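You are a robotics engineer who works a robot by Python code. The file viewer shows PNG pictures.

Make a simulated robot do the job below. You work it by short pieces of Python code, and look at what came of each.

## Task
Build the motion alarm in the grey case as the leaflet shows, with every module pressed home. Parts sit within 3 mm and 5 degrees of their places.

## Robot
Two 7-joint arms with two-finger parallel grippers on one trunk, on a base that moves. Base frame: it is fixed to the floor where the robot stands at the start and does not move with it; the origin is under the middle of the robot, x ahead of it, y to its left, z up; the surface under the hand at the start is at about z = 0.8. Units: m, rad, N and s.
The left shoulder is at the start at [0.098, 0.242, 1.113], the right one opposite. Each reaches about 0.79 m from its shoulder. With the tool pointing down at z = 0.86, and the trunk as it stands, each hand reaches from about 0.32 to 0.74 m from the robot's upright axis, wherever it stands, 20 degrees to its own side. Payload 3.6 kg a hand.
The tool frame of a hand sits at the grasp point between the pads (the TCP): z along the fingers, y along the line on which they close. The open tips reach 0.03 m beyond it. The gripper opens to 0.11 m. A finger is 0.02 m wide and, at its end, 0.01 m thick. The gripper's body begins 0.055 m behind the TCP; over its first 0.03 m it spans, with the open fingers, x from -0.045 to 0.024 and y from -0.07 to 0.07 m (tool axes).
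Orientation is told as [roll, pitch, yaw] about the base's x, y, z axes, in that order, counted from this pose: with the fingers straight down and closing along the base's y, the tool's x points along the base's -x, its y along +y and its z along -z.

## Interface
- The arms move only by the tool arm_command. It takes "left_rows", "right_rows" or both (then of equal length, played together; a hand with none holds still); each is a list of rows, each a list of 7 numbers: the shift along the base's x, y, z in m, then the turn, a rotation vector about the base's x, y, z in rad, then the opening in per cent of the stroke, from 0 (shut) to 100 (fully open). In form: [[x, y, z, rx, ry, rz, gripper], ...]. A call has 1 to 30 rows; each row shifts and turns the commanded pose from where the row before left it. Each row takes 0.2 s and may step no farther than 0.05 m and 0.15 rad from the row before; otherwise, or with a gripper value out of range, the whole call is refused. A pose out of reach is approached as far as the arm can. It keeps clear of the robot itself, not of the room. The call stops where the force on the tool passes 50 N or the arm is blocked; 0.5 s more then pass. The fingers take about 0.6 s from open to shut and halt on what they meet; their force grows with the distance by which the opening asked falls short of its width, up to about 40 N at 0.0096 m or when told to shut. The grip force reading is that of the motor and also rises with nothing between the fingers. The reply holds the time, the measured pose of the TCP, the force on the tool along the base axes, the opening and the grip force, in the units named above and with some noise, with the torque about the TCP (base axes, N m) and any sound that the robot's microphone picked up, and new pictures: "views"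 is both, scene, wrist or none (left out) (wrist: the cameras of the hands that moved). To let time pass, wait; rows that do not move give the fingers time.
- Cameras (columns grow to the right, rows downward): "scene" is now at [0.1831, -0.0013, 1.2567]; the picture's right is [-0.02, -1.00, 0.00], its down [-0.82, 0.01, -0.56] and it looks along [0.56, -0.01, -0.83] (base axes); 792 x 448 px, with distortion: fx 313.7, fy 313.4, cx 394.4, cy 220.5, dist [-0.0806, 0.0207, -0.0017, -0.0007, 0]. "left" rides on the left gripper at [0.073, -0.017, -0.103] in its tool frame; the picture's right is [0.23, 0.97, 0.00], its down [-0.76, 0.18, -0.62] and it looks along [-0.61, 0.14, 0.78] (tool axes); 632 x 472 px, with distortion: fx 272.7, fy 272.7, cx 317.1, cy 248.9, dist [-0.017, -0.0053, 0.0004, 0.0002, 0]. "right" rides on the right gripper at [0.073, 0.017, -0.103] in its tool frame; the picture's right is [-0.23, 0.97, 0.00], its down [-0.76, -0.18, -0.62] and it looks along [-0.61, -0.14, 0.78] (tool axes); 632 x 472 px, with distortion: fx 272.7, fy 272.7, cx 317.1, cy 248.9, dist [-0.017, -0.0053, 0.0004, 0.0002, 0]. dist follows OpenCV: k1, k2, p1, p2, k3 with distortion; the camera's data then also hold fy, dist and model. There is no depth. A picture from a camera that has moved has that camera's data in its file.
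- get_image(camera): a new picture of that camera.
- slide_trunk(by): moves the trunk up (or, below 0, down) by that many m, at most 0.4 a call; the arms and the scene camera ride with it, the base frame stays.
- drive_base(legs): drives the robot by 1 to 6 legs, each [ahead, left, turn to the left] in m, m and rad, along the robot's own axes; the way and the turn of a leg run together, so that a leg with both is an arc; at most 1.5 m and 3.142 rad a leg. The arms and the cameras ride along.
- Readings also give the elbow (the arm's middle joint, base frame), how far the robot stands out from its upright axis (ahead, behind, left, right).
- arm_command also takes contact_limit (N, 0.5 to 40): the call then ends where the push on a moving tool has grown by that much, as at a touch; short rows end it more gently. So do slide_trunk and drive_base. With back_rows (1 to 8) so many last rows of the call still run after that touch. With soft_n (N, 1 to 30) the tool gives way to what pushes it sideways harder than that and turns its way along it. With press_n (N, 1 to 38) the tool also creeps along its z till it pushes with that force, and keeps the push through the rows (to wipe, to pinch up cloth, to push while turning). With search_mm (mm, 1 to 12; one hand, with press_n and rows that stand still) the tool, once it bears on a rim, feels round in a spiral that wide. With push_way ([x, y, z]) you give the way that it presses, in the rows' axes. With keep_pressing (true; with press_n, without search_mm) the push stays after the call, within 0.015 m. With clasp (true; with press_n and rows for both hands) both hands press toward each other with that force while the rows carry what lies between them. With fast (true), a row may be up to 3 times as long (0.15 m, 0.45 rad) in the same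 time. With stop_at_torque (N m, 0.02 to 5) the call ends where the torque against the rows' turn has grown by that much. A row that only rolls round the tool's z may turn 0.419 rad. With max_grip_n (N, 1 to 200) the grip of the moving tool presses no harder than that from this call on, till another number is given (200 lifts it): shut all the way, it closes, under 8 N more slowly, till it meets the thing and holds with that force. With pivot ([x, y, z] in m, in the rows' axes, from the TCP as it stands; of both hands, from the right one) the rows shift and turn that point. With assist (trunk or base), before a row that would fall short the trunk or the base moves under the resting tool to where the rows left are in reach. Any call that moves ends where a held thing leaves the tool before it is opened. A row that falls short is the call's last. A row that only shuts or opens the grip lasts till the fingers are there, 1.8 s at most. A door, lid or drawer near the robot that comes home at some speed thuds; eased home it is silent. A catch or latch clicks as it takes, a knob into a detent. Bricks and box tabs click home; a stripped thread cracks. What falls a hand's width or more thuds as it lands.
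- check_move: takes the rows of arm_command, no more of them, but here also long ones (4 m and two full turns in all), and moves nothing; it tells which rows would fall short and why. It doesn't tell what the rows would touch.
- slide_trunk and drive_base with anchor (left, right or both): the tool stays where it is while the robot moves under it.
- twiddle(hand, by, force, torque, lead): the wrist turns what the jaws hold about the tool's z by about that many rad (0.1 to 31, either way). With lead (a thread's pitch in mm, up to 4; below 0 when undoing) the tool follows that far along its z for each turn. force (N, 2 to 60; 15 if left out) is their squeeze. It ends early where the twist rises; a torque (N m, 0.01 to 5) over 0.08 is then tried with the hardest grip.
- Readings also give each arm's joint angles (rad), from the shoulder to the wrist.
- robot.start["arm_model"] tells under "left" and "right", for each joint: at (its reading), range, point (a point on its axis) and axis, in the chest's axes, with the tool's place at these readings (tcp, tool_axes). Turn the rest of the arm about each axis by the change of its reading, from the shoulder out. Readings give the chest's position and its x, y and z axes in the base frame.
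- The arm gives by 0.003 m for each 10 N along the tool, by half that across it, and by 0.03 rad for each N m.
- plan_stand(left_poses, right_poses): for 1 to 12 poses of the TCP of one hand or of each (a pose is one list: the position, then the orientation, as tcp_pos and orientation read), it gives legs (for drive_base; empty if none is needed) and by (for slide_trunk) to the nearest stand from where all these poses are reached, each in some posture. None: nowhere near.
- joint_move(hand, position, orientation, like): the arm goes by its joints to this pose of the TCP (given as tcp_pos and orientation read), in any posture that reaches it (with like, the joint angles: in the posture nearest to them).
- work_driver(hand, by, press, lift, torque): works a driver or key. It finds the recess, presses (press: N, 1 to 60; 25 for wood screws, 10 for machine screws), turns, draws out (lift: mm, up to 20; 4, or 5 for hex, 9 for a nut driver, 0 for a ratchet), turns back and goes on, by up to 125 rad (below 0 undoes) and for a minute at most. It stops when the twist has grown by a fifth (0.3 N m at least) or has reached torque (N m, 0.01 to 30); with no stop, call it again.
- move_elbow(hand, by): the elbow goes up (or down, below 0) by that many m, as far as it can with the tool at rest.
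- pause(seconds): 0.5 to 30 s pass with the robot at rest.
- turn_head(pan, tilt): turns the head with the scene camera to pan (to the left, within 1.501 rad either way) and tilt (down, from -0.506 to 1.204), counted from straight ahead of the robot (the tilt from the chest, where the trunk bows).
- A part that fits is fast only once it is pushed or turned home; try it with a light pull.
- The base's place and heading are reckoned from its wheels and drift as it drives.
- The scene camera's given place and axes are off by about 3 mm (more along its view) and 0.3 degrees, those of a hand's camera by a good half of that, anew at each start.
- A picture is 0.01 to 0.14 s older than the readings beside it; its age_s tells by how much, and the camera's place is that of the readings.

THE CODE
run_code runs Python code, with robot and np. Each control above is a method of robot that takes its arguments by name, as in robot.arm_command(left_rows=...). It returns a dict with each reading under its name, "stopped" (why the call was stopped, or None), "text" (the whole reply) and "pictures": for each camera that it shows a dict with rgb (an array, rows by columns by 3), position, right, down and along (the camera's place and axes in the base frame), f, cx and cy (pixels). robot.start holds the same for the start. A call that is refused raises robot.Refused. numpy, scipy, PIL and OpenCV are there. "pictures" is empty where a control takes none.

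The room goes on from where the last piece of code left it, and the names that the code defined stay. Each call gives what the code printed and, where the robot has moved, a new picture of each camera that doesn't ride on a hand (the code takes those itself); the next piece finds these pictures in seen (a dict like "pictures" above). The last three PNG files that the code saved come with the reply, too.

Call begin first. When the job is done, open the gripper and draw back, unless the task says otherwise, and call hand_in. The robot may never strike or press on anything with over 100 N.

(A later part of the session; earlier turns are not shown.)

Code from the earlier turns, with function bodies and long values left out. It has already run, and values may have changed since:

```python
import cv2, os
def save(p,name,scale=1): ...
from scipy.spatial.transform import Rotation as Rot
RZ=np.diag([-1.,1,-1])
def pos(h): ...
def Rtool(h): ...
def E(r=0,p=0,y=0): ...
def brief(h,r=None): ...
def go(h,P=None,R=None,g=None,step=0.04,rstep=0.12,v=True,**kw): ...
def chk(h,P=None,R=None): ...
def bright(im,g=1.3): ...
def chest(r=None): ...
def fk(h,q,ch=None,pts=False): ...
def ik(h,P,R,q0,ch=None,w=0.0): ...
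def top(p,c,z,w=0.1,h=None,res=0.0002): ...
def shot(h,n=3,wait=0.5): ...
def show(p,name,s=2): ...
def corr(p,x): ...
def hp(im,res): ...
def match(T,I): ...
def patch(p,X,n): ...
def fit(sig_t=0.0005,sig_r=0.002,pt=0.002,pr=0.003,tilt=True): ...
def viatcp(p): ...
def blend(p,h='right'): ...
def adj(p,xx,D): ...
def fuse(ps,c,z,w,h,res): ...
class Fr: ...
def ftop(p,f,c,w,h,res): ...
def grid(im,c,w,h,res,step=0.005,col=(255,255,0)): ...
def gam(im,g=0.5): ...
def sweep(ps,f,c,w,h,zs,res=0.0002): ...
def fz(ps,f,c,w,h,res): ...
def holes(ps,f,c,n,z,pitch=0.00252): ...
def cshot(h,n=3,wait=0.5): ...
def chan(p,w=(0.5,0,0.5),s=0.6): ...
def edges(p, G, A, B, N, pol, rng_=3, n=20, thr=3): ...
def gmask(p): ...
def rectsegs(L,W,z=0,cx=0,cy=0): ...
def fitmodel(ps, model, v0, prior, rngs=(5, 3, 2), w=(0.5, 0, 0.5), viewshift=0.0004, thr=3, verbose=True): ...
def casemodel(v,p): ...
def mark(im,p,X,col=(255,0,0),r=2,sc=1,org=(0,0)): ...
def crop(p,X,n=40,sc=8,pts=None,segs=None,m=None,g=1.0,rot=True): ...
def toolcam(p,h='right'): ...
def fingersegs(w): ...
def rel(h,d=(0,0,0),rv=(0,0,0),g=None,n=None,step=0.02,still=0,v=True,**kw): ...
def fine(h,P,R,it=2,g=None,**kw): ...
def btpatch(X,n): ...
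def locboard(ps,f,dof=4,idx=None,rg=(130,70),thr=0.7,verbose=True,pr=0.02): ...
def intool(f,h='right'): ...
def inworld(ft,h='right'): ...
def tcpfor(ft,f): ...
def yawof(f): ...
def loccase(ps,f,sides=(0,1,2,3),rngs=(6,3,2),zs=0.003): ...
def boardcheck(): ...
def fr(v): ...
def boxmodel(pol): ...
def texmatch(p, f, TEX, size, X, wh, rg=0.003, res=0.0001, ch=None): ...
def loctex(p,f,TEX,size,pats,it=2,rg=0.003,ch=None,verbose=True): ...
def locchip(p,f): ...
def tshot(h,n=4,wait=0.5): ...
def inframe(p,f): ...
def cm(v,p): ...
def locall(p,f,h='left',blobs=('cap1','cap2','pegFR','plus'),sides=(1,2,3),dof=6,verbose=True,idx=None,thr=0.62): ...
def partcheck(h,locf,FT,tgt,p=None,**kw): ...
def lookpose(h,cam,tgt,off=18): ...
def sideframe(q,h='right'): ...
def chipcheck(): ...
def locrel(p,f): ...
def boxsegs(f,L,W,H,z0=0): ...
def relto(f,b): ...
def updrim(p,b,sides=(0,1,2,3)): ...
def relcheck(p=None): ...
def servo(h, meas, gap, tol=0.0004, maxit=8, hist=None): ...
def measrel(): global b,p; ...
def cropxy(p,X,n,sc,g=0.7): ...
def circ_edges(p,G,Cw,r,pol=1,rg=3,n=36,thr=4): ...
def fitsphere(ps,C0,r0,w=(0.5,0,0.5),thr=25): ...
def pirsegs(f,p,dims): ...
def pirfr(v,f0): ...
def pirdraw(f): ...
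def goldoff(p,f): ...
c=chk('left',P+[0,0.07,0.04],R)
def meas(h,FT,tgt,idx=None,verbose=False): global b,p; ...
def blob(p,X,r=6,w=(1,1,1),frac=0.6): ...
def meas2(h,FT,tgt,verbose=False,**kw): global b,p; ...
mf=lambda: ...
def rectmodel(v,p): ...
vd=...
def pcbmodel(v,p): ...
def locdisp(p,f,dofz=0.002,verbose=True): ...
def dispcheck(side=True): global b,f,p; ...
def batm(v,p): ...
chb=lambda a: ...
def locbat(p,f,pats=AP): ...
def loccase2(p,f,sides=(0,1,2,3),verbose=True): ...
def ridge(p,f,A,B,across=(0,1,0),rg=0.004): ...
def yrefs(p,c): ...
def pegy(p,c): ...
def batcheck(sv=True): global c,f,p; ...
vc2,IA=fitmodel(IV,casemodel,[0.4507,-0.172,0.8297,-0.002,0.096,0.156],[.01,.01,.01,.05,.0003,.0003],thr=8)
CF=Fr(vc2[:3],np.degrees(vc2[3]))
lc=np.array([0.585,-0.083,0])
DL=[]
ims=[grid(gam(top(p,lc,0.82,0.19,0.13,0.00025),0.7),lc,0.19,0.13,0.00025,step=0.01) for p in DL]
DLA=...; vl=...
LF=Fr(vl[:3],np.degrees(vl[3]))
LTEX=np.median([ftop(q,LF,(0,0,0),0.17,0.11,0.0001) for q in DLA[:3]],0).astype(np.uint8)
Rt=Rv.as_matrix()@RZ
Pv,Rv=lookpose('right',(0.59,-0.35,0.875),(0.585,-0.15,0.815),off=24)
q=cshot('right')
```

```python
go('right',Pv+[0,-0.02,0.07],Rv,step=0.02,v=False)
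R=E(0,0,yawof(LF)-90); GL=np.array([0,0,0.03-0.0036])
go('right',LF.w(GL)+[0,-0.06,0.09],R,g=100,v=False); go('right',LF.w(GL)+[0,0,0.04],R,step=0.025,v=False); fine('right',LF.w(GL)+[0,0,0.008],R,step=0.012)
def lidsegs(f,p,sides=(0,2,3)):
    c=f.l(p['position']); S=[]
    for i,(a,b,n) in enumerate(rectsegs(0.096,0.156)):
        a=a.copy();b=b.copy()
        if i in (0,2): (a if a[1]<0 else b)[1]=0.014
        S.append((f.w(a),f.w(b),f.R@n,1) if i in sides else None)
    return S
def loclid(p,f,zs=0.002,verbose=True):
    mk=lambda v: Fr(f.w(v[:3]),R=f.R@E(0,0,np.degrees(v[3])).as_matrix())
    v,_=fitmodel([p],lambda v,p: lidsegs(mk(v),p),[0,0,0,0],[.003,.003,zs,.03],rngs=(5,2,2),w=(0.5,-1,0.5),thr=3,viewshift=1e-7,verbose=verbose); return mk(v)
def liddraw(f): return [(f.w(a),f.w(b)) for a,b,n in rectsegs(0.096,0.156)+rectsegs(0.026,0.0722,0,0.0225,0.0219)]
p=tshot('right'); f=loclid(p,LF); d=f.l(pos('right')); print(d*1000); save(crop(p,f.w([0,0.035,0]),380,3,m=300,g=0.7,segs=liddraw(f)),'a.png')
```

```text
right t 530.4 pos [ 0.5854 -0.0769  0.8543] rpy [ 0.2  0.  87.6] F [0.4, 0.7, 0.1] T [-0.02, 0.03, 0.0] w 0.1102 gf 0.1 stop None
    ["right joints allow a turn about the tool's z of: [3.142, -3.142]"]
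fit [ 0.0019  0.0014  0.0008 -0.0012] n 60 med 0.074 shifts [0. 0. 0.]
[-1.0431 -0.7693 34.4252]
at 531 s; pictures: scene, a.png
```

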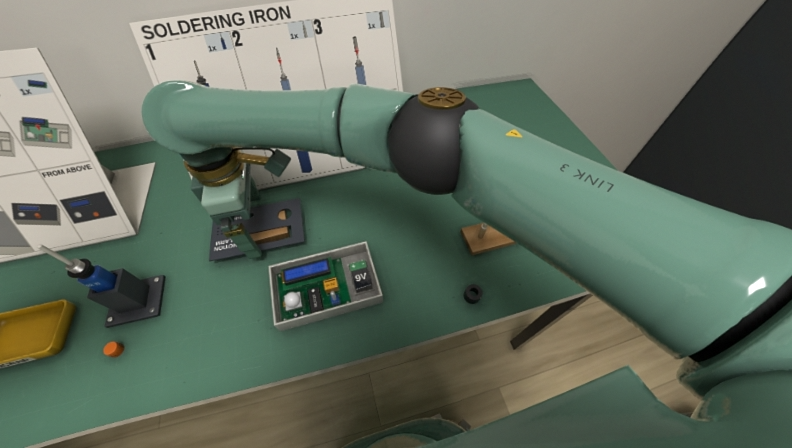

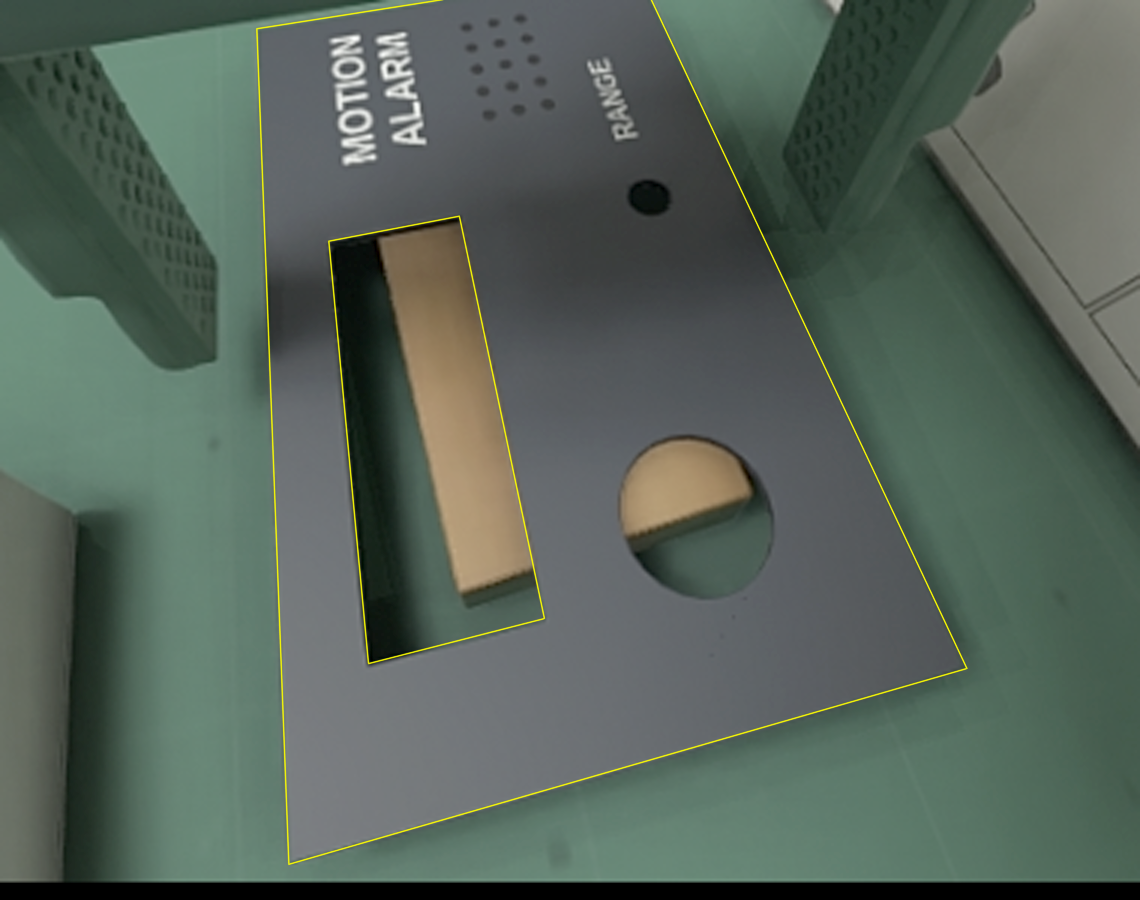

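```python
LF2=f; GL=np.array([0,-0.004,0.03-0.0036])
rel('right',f.R@(GL-d)*[0.8,1,1],n=4,still=2,contact_limit=3)
p=tshot('right'); f=loclid(p,LF2); d=f.l(pos('right')); print(d*1000)
if abs(d[2]-GL[2])>0.0007:
    rel('right',f.R@(GL-d)*0.7,n=1,still=2); p=tshot('right'); f=loclid(p,LF2); d=f.l(pos('right')); print(d*1000)
r=rel('right',g=0,still=3,max_grip_n=30)
LT=intool(f)
if r['right_gripper_width']>0.09:
    rel('right',(0,0,0.02),n=5)
    p=tshot('right'); f=loclid(p,inworld(LT)); print(f.l(pos('right'))*1000); LT=intool(f)
save(crop(p,f.w([0,0.025,0]),380,3,m=300,g=0.7,segs=liddraw(f)),'a.png')
```

```text
right t 532.3 pos [ 0.5865 -0.0748  0.8452] rpy [ 0.2  0.  87.6] F [0.9, 0.8, 0.0] T [-0.01, -0.02, 0.01] w 0.1102 gf 0.1 stop None
    ["right joints allow a turn about the tool's z of: [3.142, -3.142]"]
fit [-0.0007  0.     -0.0008 -0.0003] n 39 med 0.08 shifts [0. 0. 0.]
[ 0.2904 -4.6462 26.5872]
right t 534.2 pos [ 0.5848 -0.0733  0.8458] rpy [ 0.1  0.1 87.4] F [0.0, -0.4, 2.1] T [-0.01, -0.07, 0.01] w 0.0951 gf 26.8 stop None
    ["right joints allow a turn about the tool's z of: [3.142, -3.142]"]
right t 535.7 pos [ 0.5869 -0.0733  0.8664] rpy [ 0.3  0.2 87.4] F [-0.5, 0.1, -0.6] T [0.04, 0.02, 0.02] w 0.0951 gf 27.8 stop None
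    ["right joints allow a turn about the tool's z of: [3.142, -3.142]"]
fit [ 0.0008 -0.0015  0.0003  0.004 ] n 59 med 0.06 shifts [0. 0. 0.]
[-0.3193 -2.9832 26.3981]
at 536 s; pictures: scene, a.png
```

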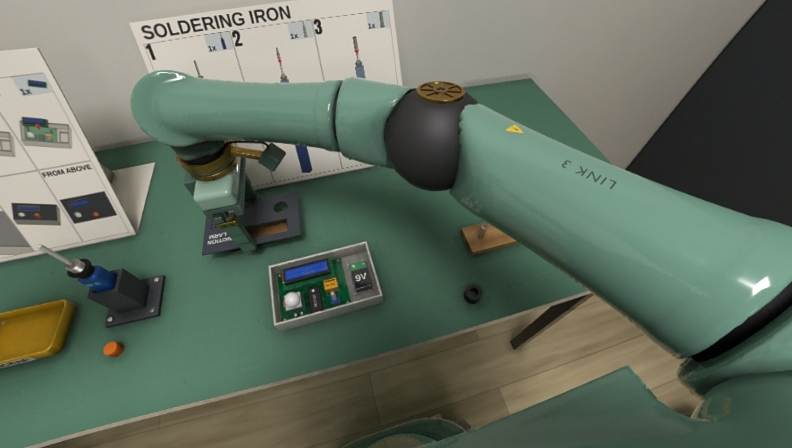

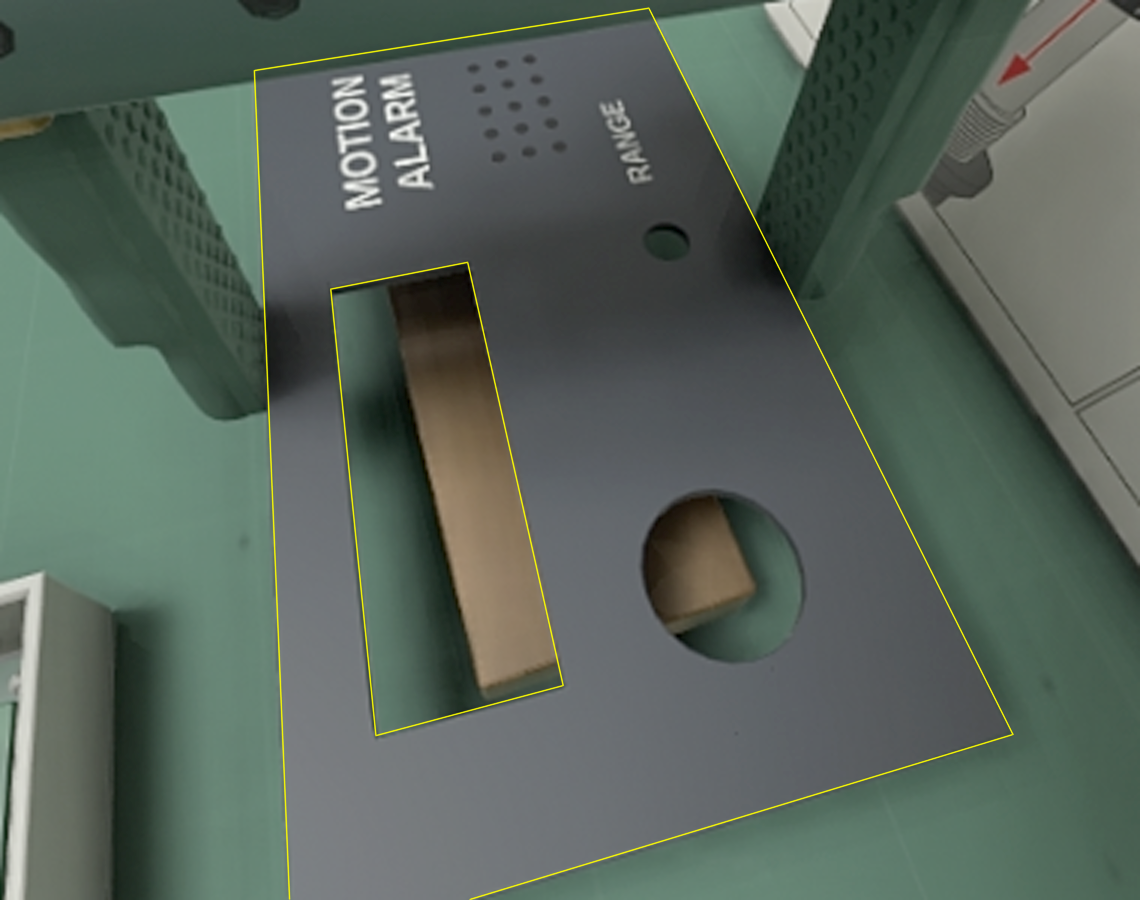

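```python
go('right',(0.56,-0.10,0.93),None,step=0.02,v=False)
go('right',(0.48,-0.17,0.94),E(0,0,150),step=0.025,rstep=0.1,v=False)
go('right',(0.46,-0.175,0.94),E(0,0,210),step=0.025,rstep=0.1,v=False)
P,R=tcpfor(LT,Fr(CF.w([0,0,0.0024]),yawof(CF)))
r=go('right',P+[0,0,0.07],R,step=0.02,rstep=0.1); print(r['right_joint angles'])
p=tshot('right'); f=loclid(p,inworld(LT)); print(f.l(pos('right'))*1000,f)
save(crop(p,f.w([0,0.025,0]),420,3,m=320,g=0.7,segs=liddraw(f)),'a.png')
```

```text
right t 545.3 pos [ 0.4514 -0.174   0.9292] rpy [ -0.1   0.1 -89.8] F [-0.4, -0.2, -0.8] T [-0.01, 0.04, 0.01] w 0.0951 gf 26.7 stop None
    ["right joints allow a turn about the tool's z of: [6.283, -1.222]"]
[1.482, 0.126, -1.262, 1.876, 2.302, -2.457, -2.091]
fit [-0.     -0.      0.     -0.0002] n 59 med 0.06 shifts [0. 0. 0.]
[-0.3015 -2.9618 26.3942] Fr([ 0.4514 -0.171   0.9028], rpy [-0.11  0.23  0.15])
at 546 s; pictures: scene, a.png
```

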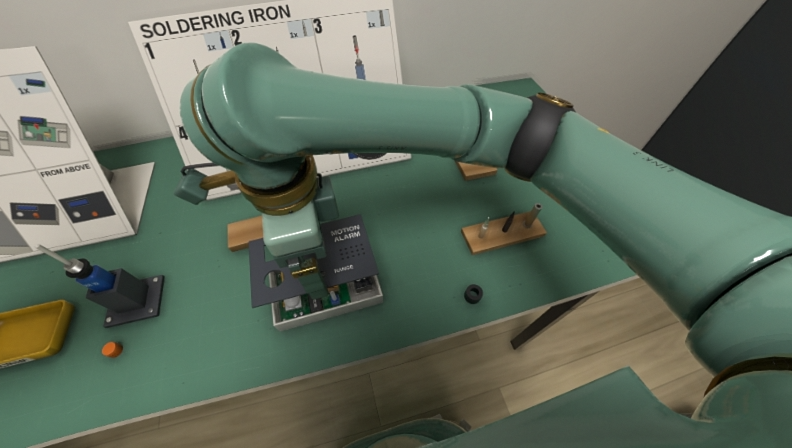

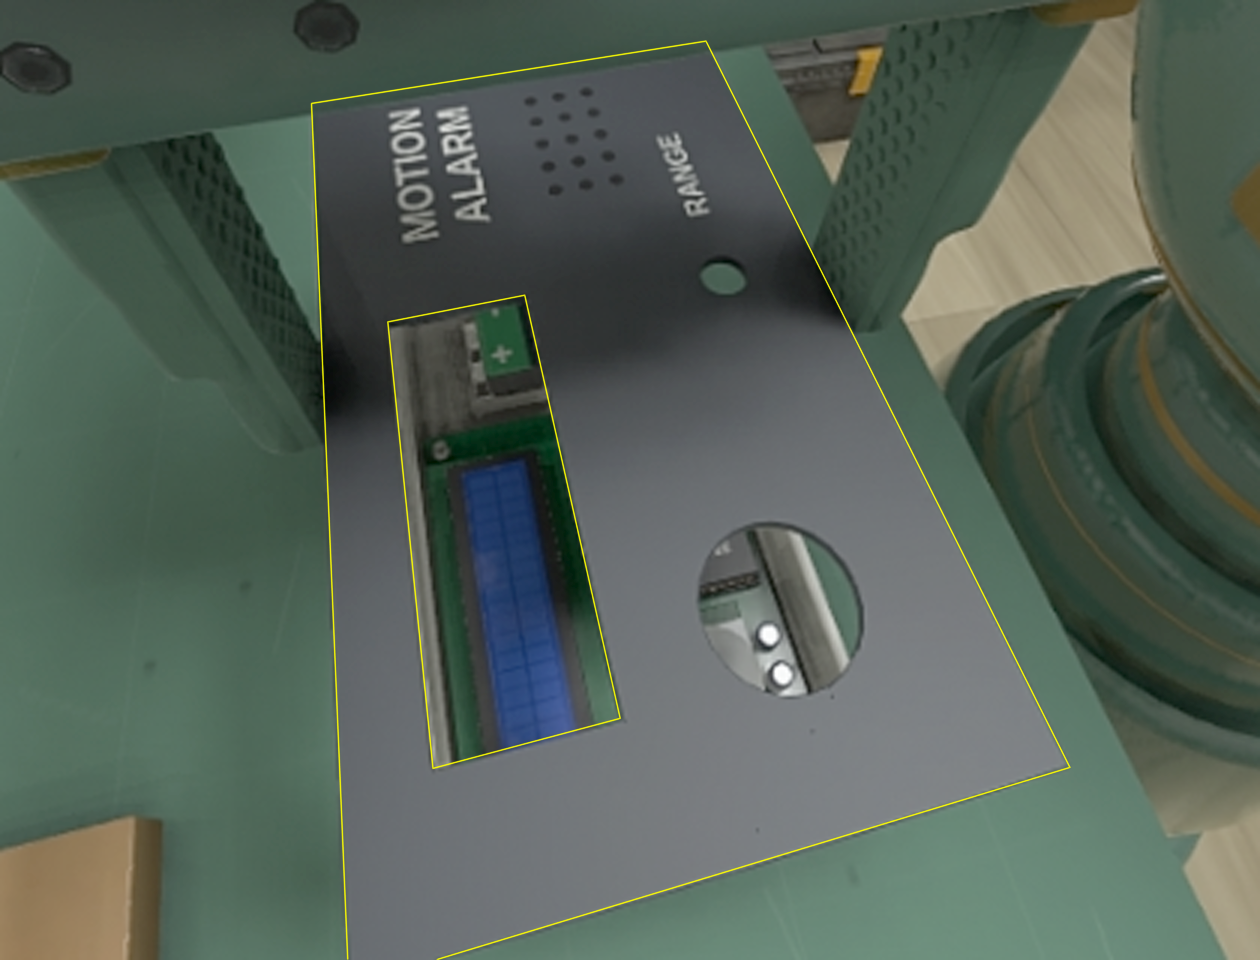

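```python
v_,_=fitmodel(IA,rectmodel,[*CF.w([0.0227,0.022,0.0018]),0,vd[4],vd[5]],[.003,.003,.002,.05,.0001,.0001],rngs=(4,2,2),w=(0,0,1),thr=8,viewshift=1e-6)
DC=relto(Fr(v_[:3],np.degrees(v_[3])),CF); print('display in case',DC)
def lidcheck(sv=True):
    global p,c,f
    p=tshot('right'); f=loclid(p,inworld(LT),zs=0.0003,verbose=sv)
    g0=Fr(CF.w(DC.o),R=CF.R@DC.R)
    mk=lambda v: Fr(g0.w(v[:3]),R=g0.R@E(0,0,np.degrees(v[3])).as_matrix())
    def m(v,p):
        g=mk(v); return [(g.w(a),g.w(b),g.R@n,1) for a,b,n in rectsegs(vd[4],vd[5])]
    v,_=fitmodel([p],m,[0,0,0,0],[.003,.003,.0006,.02],rngs=(5,2,2),w=(-1,0,1),thr=6,viewshift=1e-7,verbose=sv); g=mk(v)
    Rc_=g.R@DC.R.T; c=Fr(g.o-Rc_@DC.o,R=Rc_); d=c.l(f.o)-[0,0,0.0024]; print('lid',d*1000,Rot.from_matrix(c.R.T@f.R).as_euler('xyz',degrees=True))
    if sv: save(crop(p,f.w([0,0.025,0]),420,3,m=320,g=0.7,segs=liddraw(f)+[s[:2] for s in m(v,p)]),'a.png')
    return d
d=lidcheck()
rel('right',(-d[0],-d[1],0.016-d[2]),n=7,still=1,contact_limit=3)
d=lidcheck()
```

```text
fit [ 0.4733 -0.1497  0.8311  0.0004  0.016   0.0642] n 240 med 0.052 shifts [0. 0. 0.]
display in case Fr([0.023  0.022  0.0018], rpy [ 0.    0.   -0.01])
fit [-0.     -0.     -0.     -0.0001] n 59 med 0.063 shifts [0. 0. 0.]
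fit [ 0.0006 -0.0014 -0.0001 -0.    ] n 60 med 0.061 shifts [0. 0. 0.]
lid [ 0.4369  2.1735 71.2728] [-0.1142  0.2294  0.1235]
right t 548.9 pos [ 0.4501 -0.1758  0.8728] rpy [ -0.1   0.1 -90. ] F [0.1, 0.0, 0.1] T [-0.02, 0.02, 0.02] w 0.0951 gf 27.2 stop None
    ["right joints allow a turn about the tool's z of: [6.283, -1.047]"]
fit [ 0.     -0.      0.0001 -0.0007] n 59 med 0.067 shifts [0. 0. 0.]
fit [ 0.0006 -0.0008 -0.001   0.0004] n 76 med 0.055 shifts [0. 0. 0.]
lid [-0.6107 -0.3845 16.1156] [-0.1143  0.2293  0.0575]
at 549 s; pictures: scene, a.png
```

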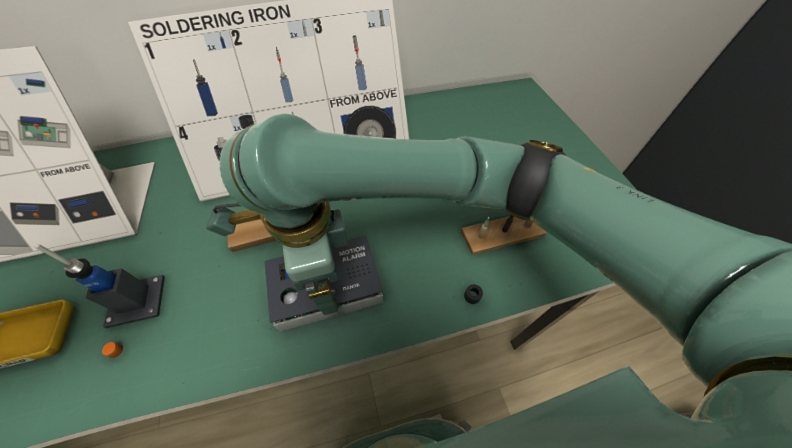

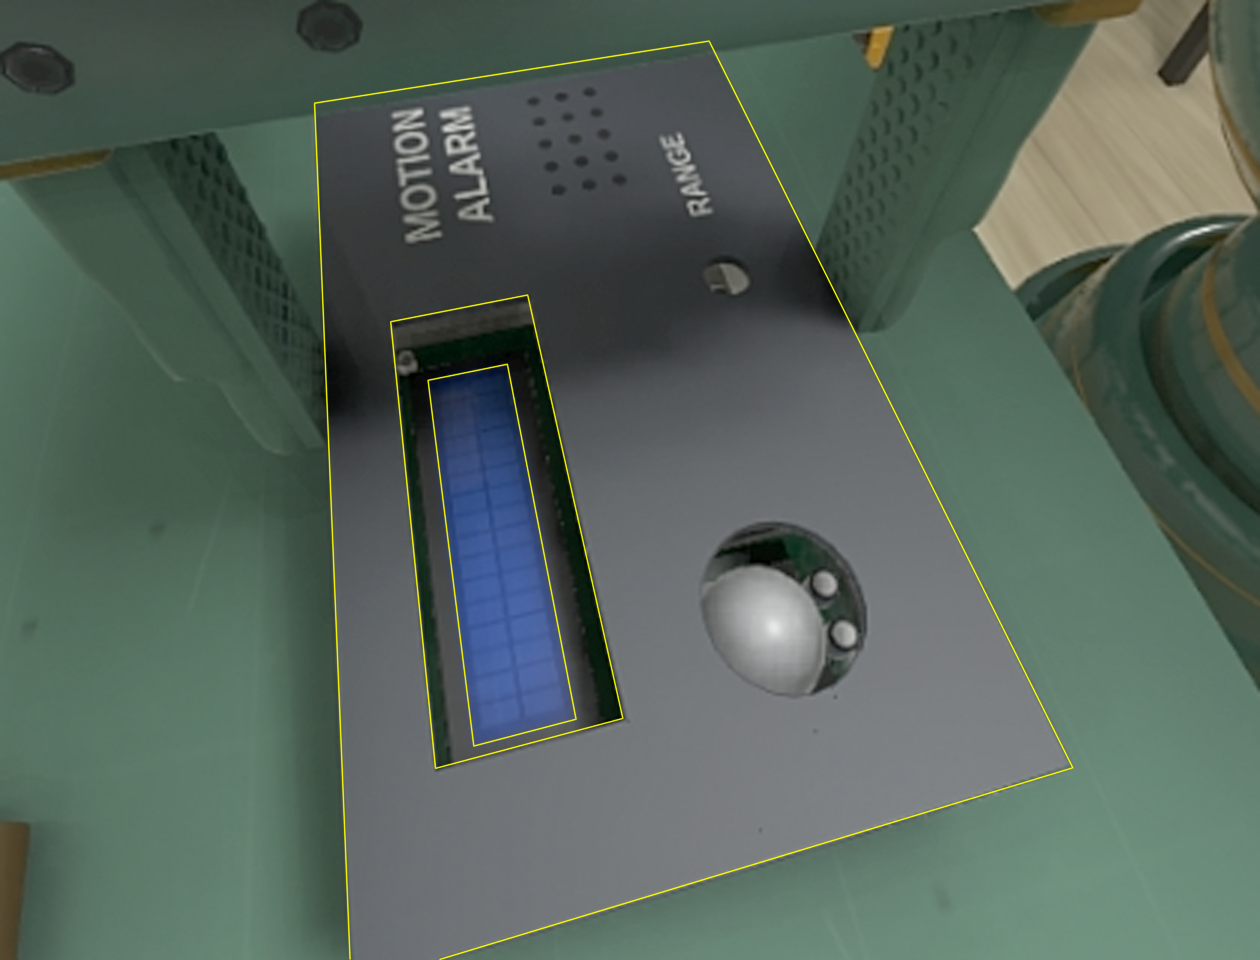

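```python
r=rel('right',(0.0004,0.0003,-0.0095),n=6,still=1,contact_limit=3)
d=lidcheck()
if not r['stopped']:
    d=servo('right',lambda: lidcheck(False),0.006,tol=0.0004,hist=[np.array([-0.0002,-0.0001,0.0065])])
    if d is not None: rel('right',n=8,press_n=4)
    d=lidcheck()
```

```text
right t 551.0 pos [ 0.4509 -0.1765  0.8647] rpy [ -0.1   0.1 -90. ] F [0.8, -0.6, -0.8] T [0.02, 0.04, 0.01] w 0.0951 gf 27.5 stop None
    ["right joints allow a turn about the tool's z of: [6.283, -1.047]"]
fit [-0.      0.0005  0.0001 -0.0014] n 59 med 0.059 shifts [0. 0. 0.]
fit [-0.0001 -0.0013  0.0006 -0.0015] n 80 med 0.052 shifts [0. 0. 0.]
lid [ 0.776  -0.1681  6.2911] [-0.1145  0.2292  0.128 ]
lid [ 0.7692 -0.1714  6.3013] [-0.1145  0.2292  0.103 ]
  servo 0 [ 0.77 -0.17  6.3 ]
lid [ 0.7688 -0.1694  6.3274] [-0.1144  0.2293  0.1175]
  servo 1 [ 0.77 -0.17  6.33]
lid [-0.1824 -0.1182  5.5393] [-0.1144  0.2293  0.1523]
  servo 2 [-0.18 -0.12  5.54]
right t 556.0 pos [ 0.4507 -0.175   0.859 ] rpy [  0.    0.1 -90. ] F [1.6, 1.4, 5.0] T [-0.02, -0.03, 0.05] w 0.0951 gf 26.9 stop None
    ["right joints allow a turn about the tool's z of: [6.283, -1.047]"]
fit [ 0.0001  0.0001 -0.0001 -0.    ] n 59 med 0.063 shifts [0. 0. 0.]
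fit [ 0.0004 -0.0003  0.0001 -0.0001] n 80 med 0.051 shifts [0. 0. 0.]
lid [0.2061 0.0034 0.6836] [0.1148 0.1144 0.1301]
at 557 s; pictures: scene, a.png
```

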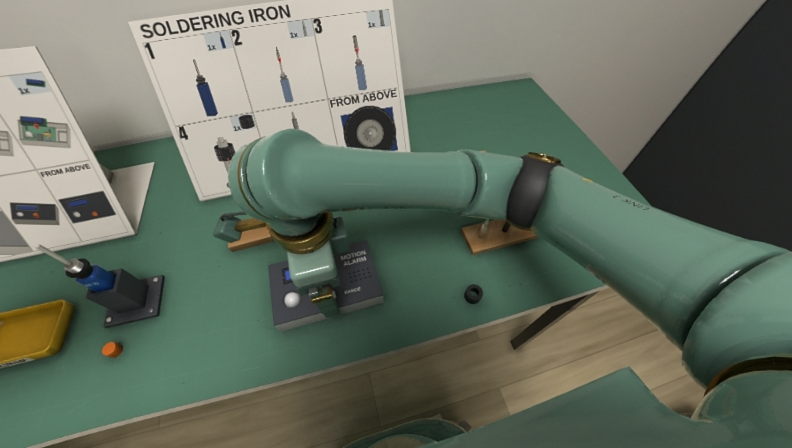

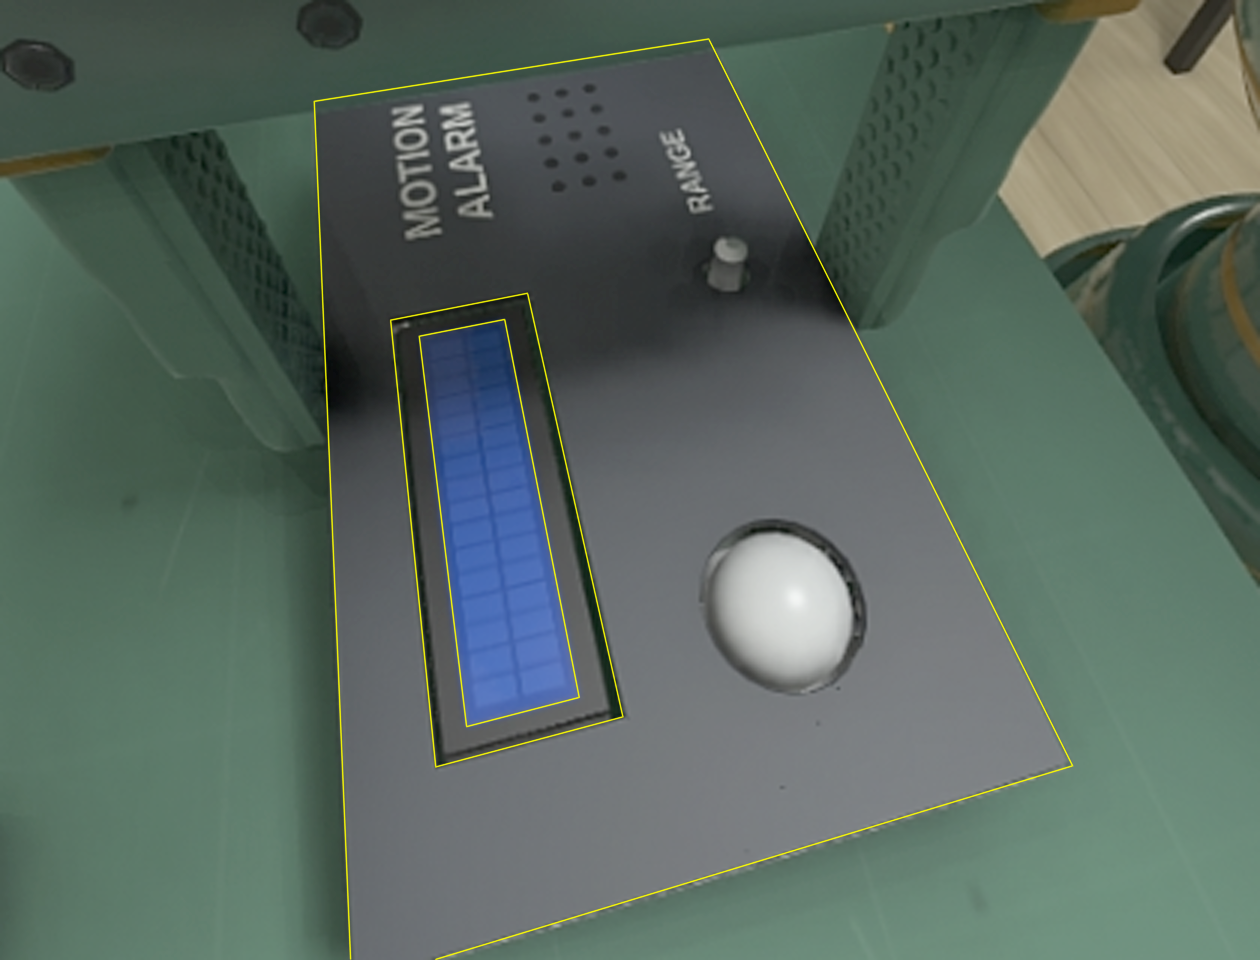

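```python
import inspect
brief('right'); brief('left')
```

```text
right t 556.5 pos [ 0.4506 -0.1751  0.8589] rpy [  0.    0.2 -90. ] F [1.8, 1.6, 3.4] T [0.09, -0.02, 0.04] w 0.0951 gf 26.6 stop None
left t 556.5 pos [0.3732 0.137  1.0679] rpy [ 0.2  0.  -0.3] F [-1.0, 0.3, -0.3] T [-0.03, 0.02, 0.02] w 0.1099 gf 0.1 stop None
at 557 s; pictures: none, as the robot has not moved
```

```python
rel('right',g=100,still=3)
rel('right',[0,0,0.07],g=100,step=0.015)
p=tshot('right'); show(p,'a.png')
print(Rtool('right'))
```

```text
right t 558.1 pos [ 0.4505 -0.1745  0.8588] rpy [ -0.2   0.  -90. ] F [-0.4, 0.8, -0.3] T [0.04, -0.01, -0.01] w 0.11 gf 0.0 stop None
    ["right joints allow a turn about the tool's z of: [6.283, -1.047]", 'heard: snap']
right t 559.5 pos [ 0.4499 -0.1759  0.9283] rpy [ -0.1   0.  -90. ] F [0.0, -0.3, 0.9] T [-0.02, 0.02, -0.01] w 0.11 gf 0.0 stop None
    ["right joints allow a turn about the tool's z of: [6.283, -1.222]"]
[[-0.0008  1.     -0.003 ]
 [ 1.      0.0008 -0.    ]
 [ 0.     -0.003  -1.    ]]
at 560 s; pictures: scene, a.png
```

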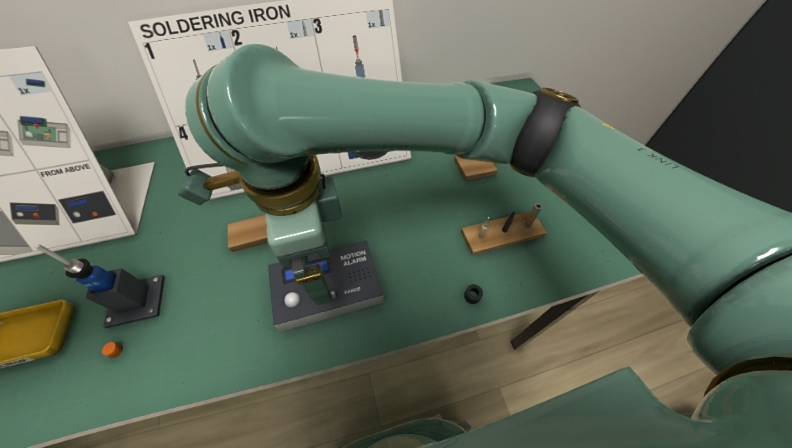

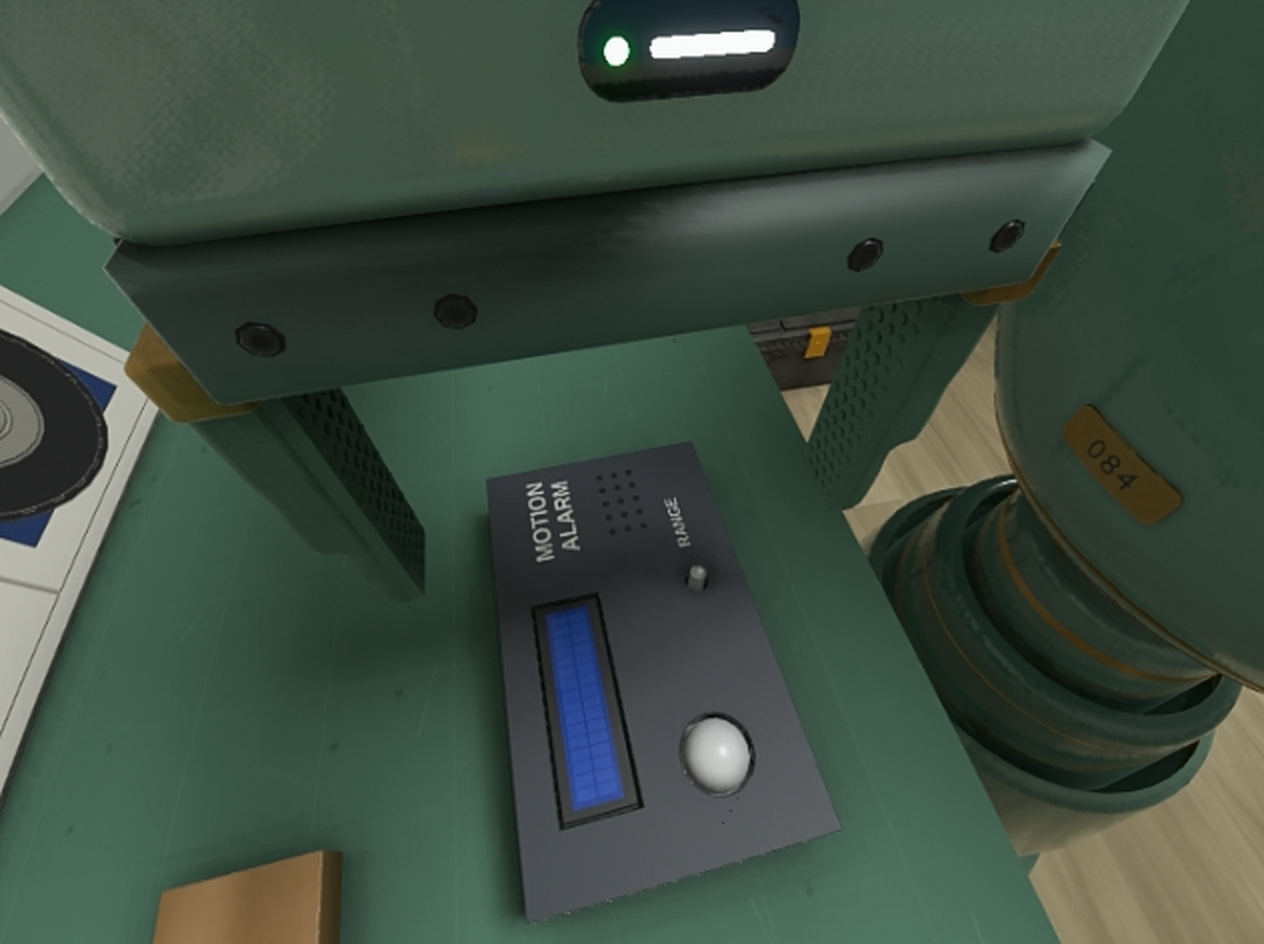

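```python
Rl=E(0,0,-90)
rel('right',g=0,still=4,max_grip_n=10)
tp=CF.w([-0.005,0.012,0.0024])+[0,0,0.03]
go('right',tp+[0,0,0.02],Rl,g=0,step=0.02)
fine('right',tp+[0,0,0.004],Rl,step=0.008)
rel('right',still=6,press_n=6)
rel('right',still=6,press_n=18)
rel('right',[0,0,0.025],step=0.01)
tp=CF.w([0.0,-0.045,0.0024])+[0,0,0.03]
go('right',tp+[0,0,0.022],Rl,g=0,step=0.02)
fine('right',tp+[0,0,0.004],Rl,step=0.008)
rel('right',still=6,press_n=6)
rel('right',still=6,press_n=18)
rel('right',[0,0,0.07],step=0.015)
p=tshot('right'); show(p,'a.png')
```

```text
right t 566.3 pos [ 0.4498 -0.1755  0.9288] rpy [  0.1   0.3 -90. ] F [0.7, 0.3, 0.2] T [0.04, 0.02, -0.01] w 0.018 gf 0.1 stop None
    ["right joints allow a turn about the tool's z of: [6.283, -1.222]"]
right t 567.6 pos [ 0.4439 -0.161   0.8804] rpy [  0.3   0.  -90. ] F [0.3, -0.4, 0.3] T [0.03, 0.03, 0.0] w 0.0002 gf 31.0 stop None
    ["right joints allow a turn about the tool's z of: [6.283, -1.047]"]
right t 570.4 pos [ 0.4444 -0.1596  0.8628] rpy [  0.1   0.1 -89.8] F [-0.1, -0.1, 0.3] T [0.0, 0.05, -0.01] w 0.0002 gf 30.7 stop None
    ["right joints allow a turn about the tool's z of: [6.283, -1.047]"]
right t 572.0 pos [ 0.4433 -0.1594  0.8614] rpy [  0.1   0.1 -89.8] F [0.3, 1.0, 2.5] T [0.04, -0.01, 0.02] w 0.0002 gf 30.8 stop None
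    ["right joints allow a turn about the tool's z of: [6.283, -1.047]"]
right t 573.6 pos [ 0.4432 -0.1594  0.8612] rpy [  0.6   0.2 -89.8] F [-1.0, -1.1, 18.9] T [-0.05, 0.03, -0.01] w 0.0002 gf 31.1 stop None
    ["right joints allow a turn about the tool's z of: [6.283, -1.047]"]
right t 574.6 pos [ 0.4439 -0.1587  0.8776] rpy [  0.2  -0.1 -90. ] F [0.0, -0.6, 0.2] T [0.02, 0.0, -0.01] w 0.0002 gf 30.9 stop None
    ["right joints allow a turn about the tool's z of: [6.283, -1.047]"]
right t 575.7 pos [ 0.4508 -0.2159  0.8855] rpy [  0.2   0.1 -90. ] F [0.9, 1.0, 0.1] T [-0.01, -0.04, -0.02] w 0.0002 gf 31.0 stop None
    ["right joints allow a turn about the tool's z of: [6.283, -1.047]"]
right t 578.5 pos [ 0.4489 -0.2182  0.8662] rpy [  0.1   0.1 -90. ] F [-0.3, -0.2, -0.4] T [0.0, 0.0, 0.0] w 0.0002 gf 31.1 stop None
    ["right joints allow a turn about the tool's z of: [6.283, -1.047]"]
right t 580.1 pos [ 0.4484 -0.2185  0.8617] rpy [  0.1   0.1 -90. ] F [-1.3, -1.6, 6.0] T [-0.02, 0.03, 0.02] w 0.0002 gf 30.7 stop None
    ["right joints allow a turn about the tool's z of: [6.283, -1.047]"]
right t 581.8 pos [ 0.4483 -0.2185  0.8614] rpy [  0.5   0.1 -90. ] F [-2.2, -3.2, 19.7] T [-0.09, 0.04, 0.0] w 0.0002 gf 31.0 stop None
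    ["right joints allow a turn about the tool's z of: [5.585, -1.047]"]
right t 583.3 pos [ 0.4487 -0.2157  0.9243] rpy [  0.2   0.  -90.1] F [0.1, 1.5, -0.8] T [-0.01, 0.0, 0.0] w 0.0002 gf 31.4 stop None
    ["right joints allow a turn about the tool's z of: [6.283, -1.047]"]
at 584 s; pictures: scene, a.png
```

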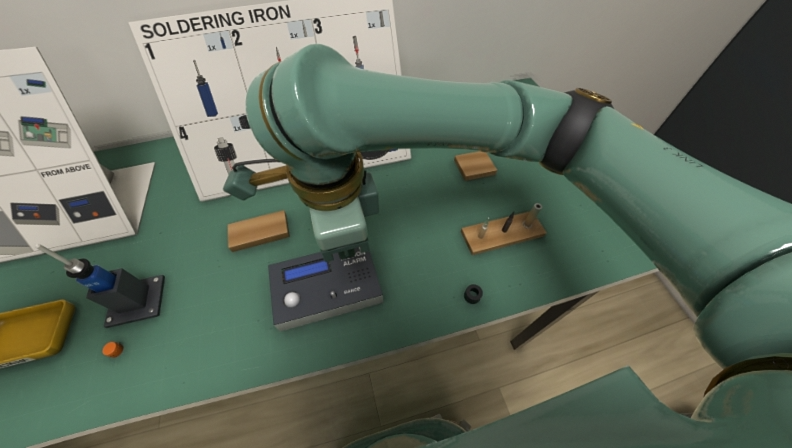

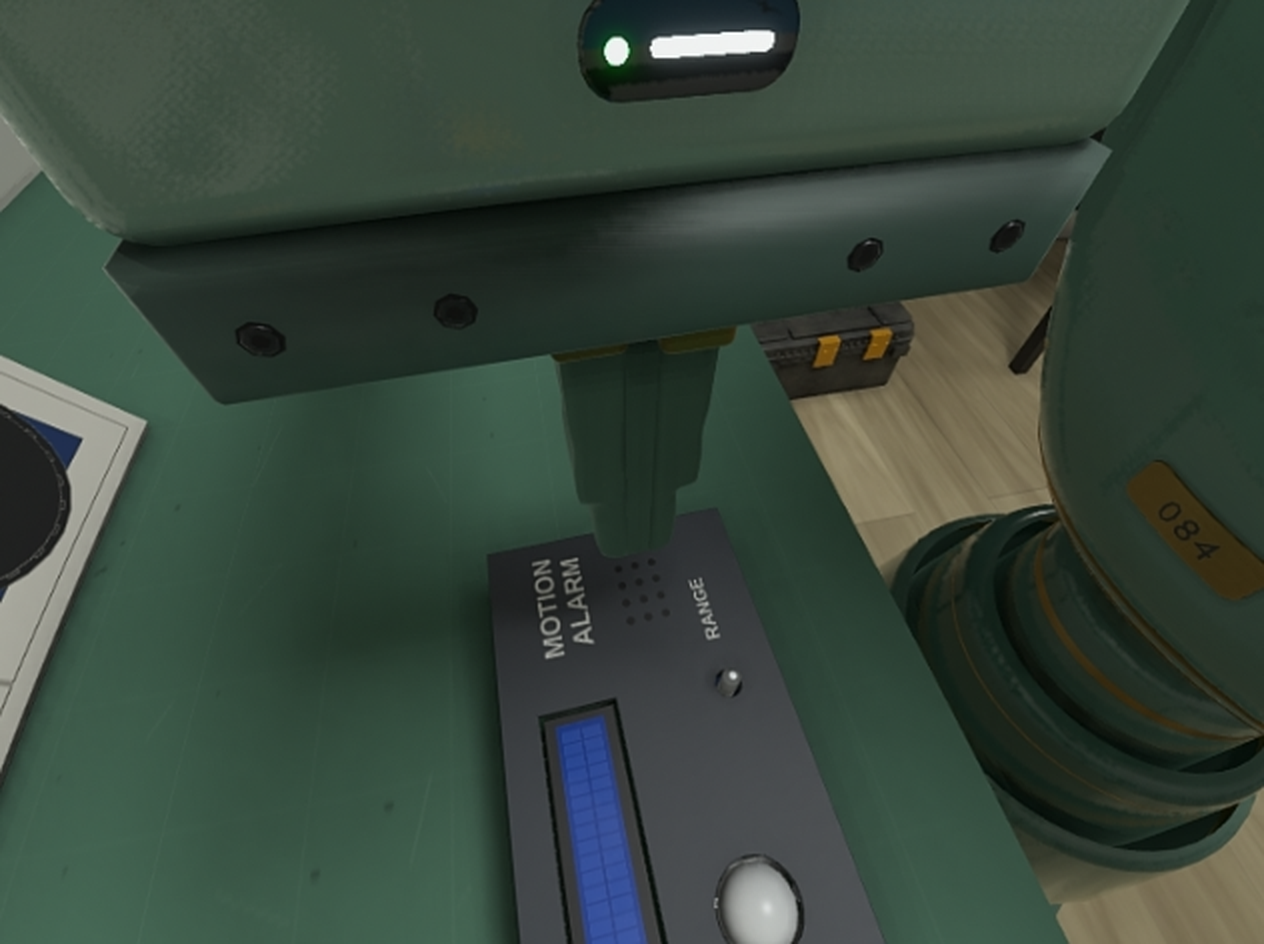

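```python
go('right',[0.45,-0.33,1.0],E(0,0,-90),g=100)
go('right',[0.45,-0.36,1.0],E(0,0,180),g=100)
go('right',[0.47,-0.40,1.0],E(0,0,104),g=100)
P,R=lookpose('right',(0.50,-0.40,0.935),(0.44,-0.17,0.83),off=22)
print(P,R.as_euler('xyz',degrees=True)); chk('right',P+[0,-0.09,0.08],R)
```

```text
right t 585.0 pos [ 0.4508 -0.3288  0.9995] rpy [  0.2   0.1 -89.8] F [0.2, -0.1, 0.0] T [0.01, 0.0, 0.03] w 0.1098 gf 0.1 stop None
    ["right joints allow a turn about the tool's z of: [6.283, -1.047]"]
right t 588.2 pos [ 0.4515 -0.3616  0.9987] rpy [  -0.2   -0.4 -180. ] F [0.0, -0.4, 0.3] T [0.02, 0.01, 0.01] w 0.1098 gf 0.0 stop None
    ["right joints allow a turn about the tool's z of: [4.887, -2.443]"]
right t 590.9 pos [ 0.4684 -0.4     1.0003] rpy [ -0.3   0.2 104. ] F [-0.6, -0.4, 0.6] T [-0.02, -0.01, 0.0] w 0.1098 gf 0.1 stop None
    ["right joints allow a turn about the tool's z of: [3.491, -3.665]"]
[ 0.4851 -0.2756  0.912 ] [  0.     -44.1671 104.6209]
every row is in reach
at 591 s; pictures: scene
```

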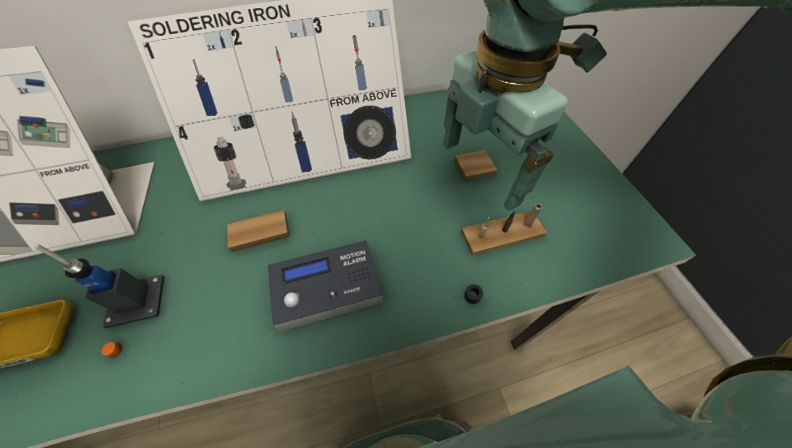

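```python
go('right',P+[0,-0.09,0.08],R,g=100)
go('right',P,R,g=100,step=0.025)
pr=tshot('right'); show(pr,'a.png')
go('right',P+[0,-0.09,0.08],R,g=100,step=0.03)
chk('left',[0.40,0.141,0.93],E(0,0,0))
go('left',[0.39,0.141,1.0],E(0,0,0),g=100)
pl=tshot('left'); show(pl,'b.png')
```

```text
right t 592.9 pos [ 0.4871 -0.3651  0.9912] rpy [ -0.2 -44.4 104.9] F [-0.4, -0.1, 0.5] T [0.02, -0.01, -0.02] w 0.1098 gf 0.1 stop None
    ["right joints allow a turn about the tool's z of: [4.014, -3.491]"]
right t 594.3 pos [ 0.4846 -0.2759  0.9127] rpy [  0.6 -44.1 104.6] F [0.1, -0.2, 0.2] T [0.01, -0.02, -0.03] w 0.1098 gf 0.1 stop None
    ["right joints allow a turn about the tool's z of: [4.189, -3.316]"]
right t 596.0 pos [ 0.482  -0.3638  0.9925] rpy [ -0.2 -44.1 104.4] F [-0.7, 0.8, 0.7] T [0.0, 0.0, 0.01] w 0.1098 gf 0.1 stop None
    ["right joints allow a turn about the tool's z of: [4.014, -3.491]"]
every row is in reach
left t 596.8 pos [0.3929 0.1411 1.0005] rpy [ 0.2 -0.2  0.2] F [1.0, -0.8, -0.4] T [-0.02, 0.01, 0.0] w 0.1099 gf 0.1 stop None
    ["left joints allow a turn about the tool's z of: [4.712, -1.396]"]
at 597 s; pictures: scene, a.png, b.png
```

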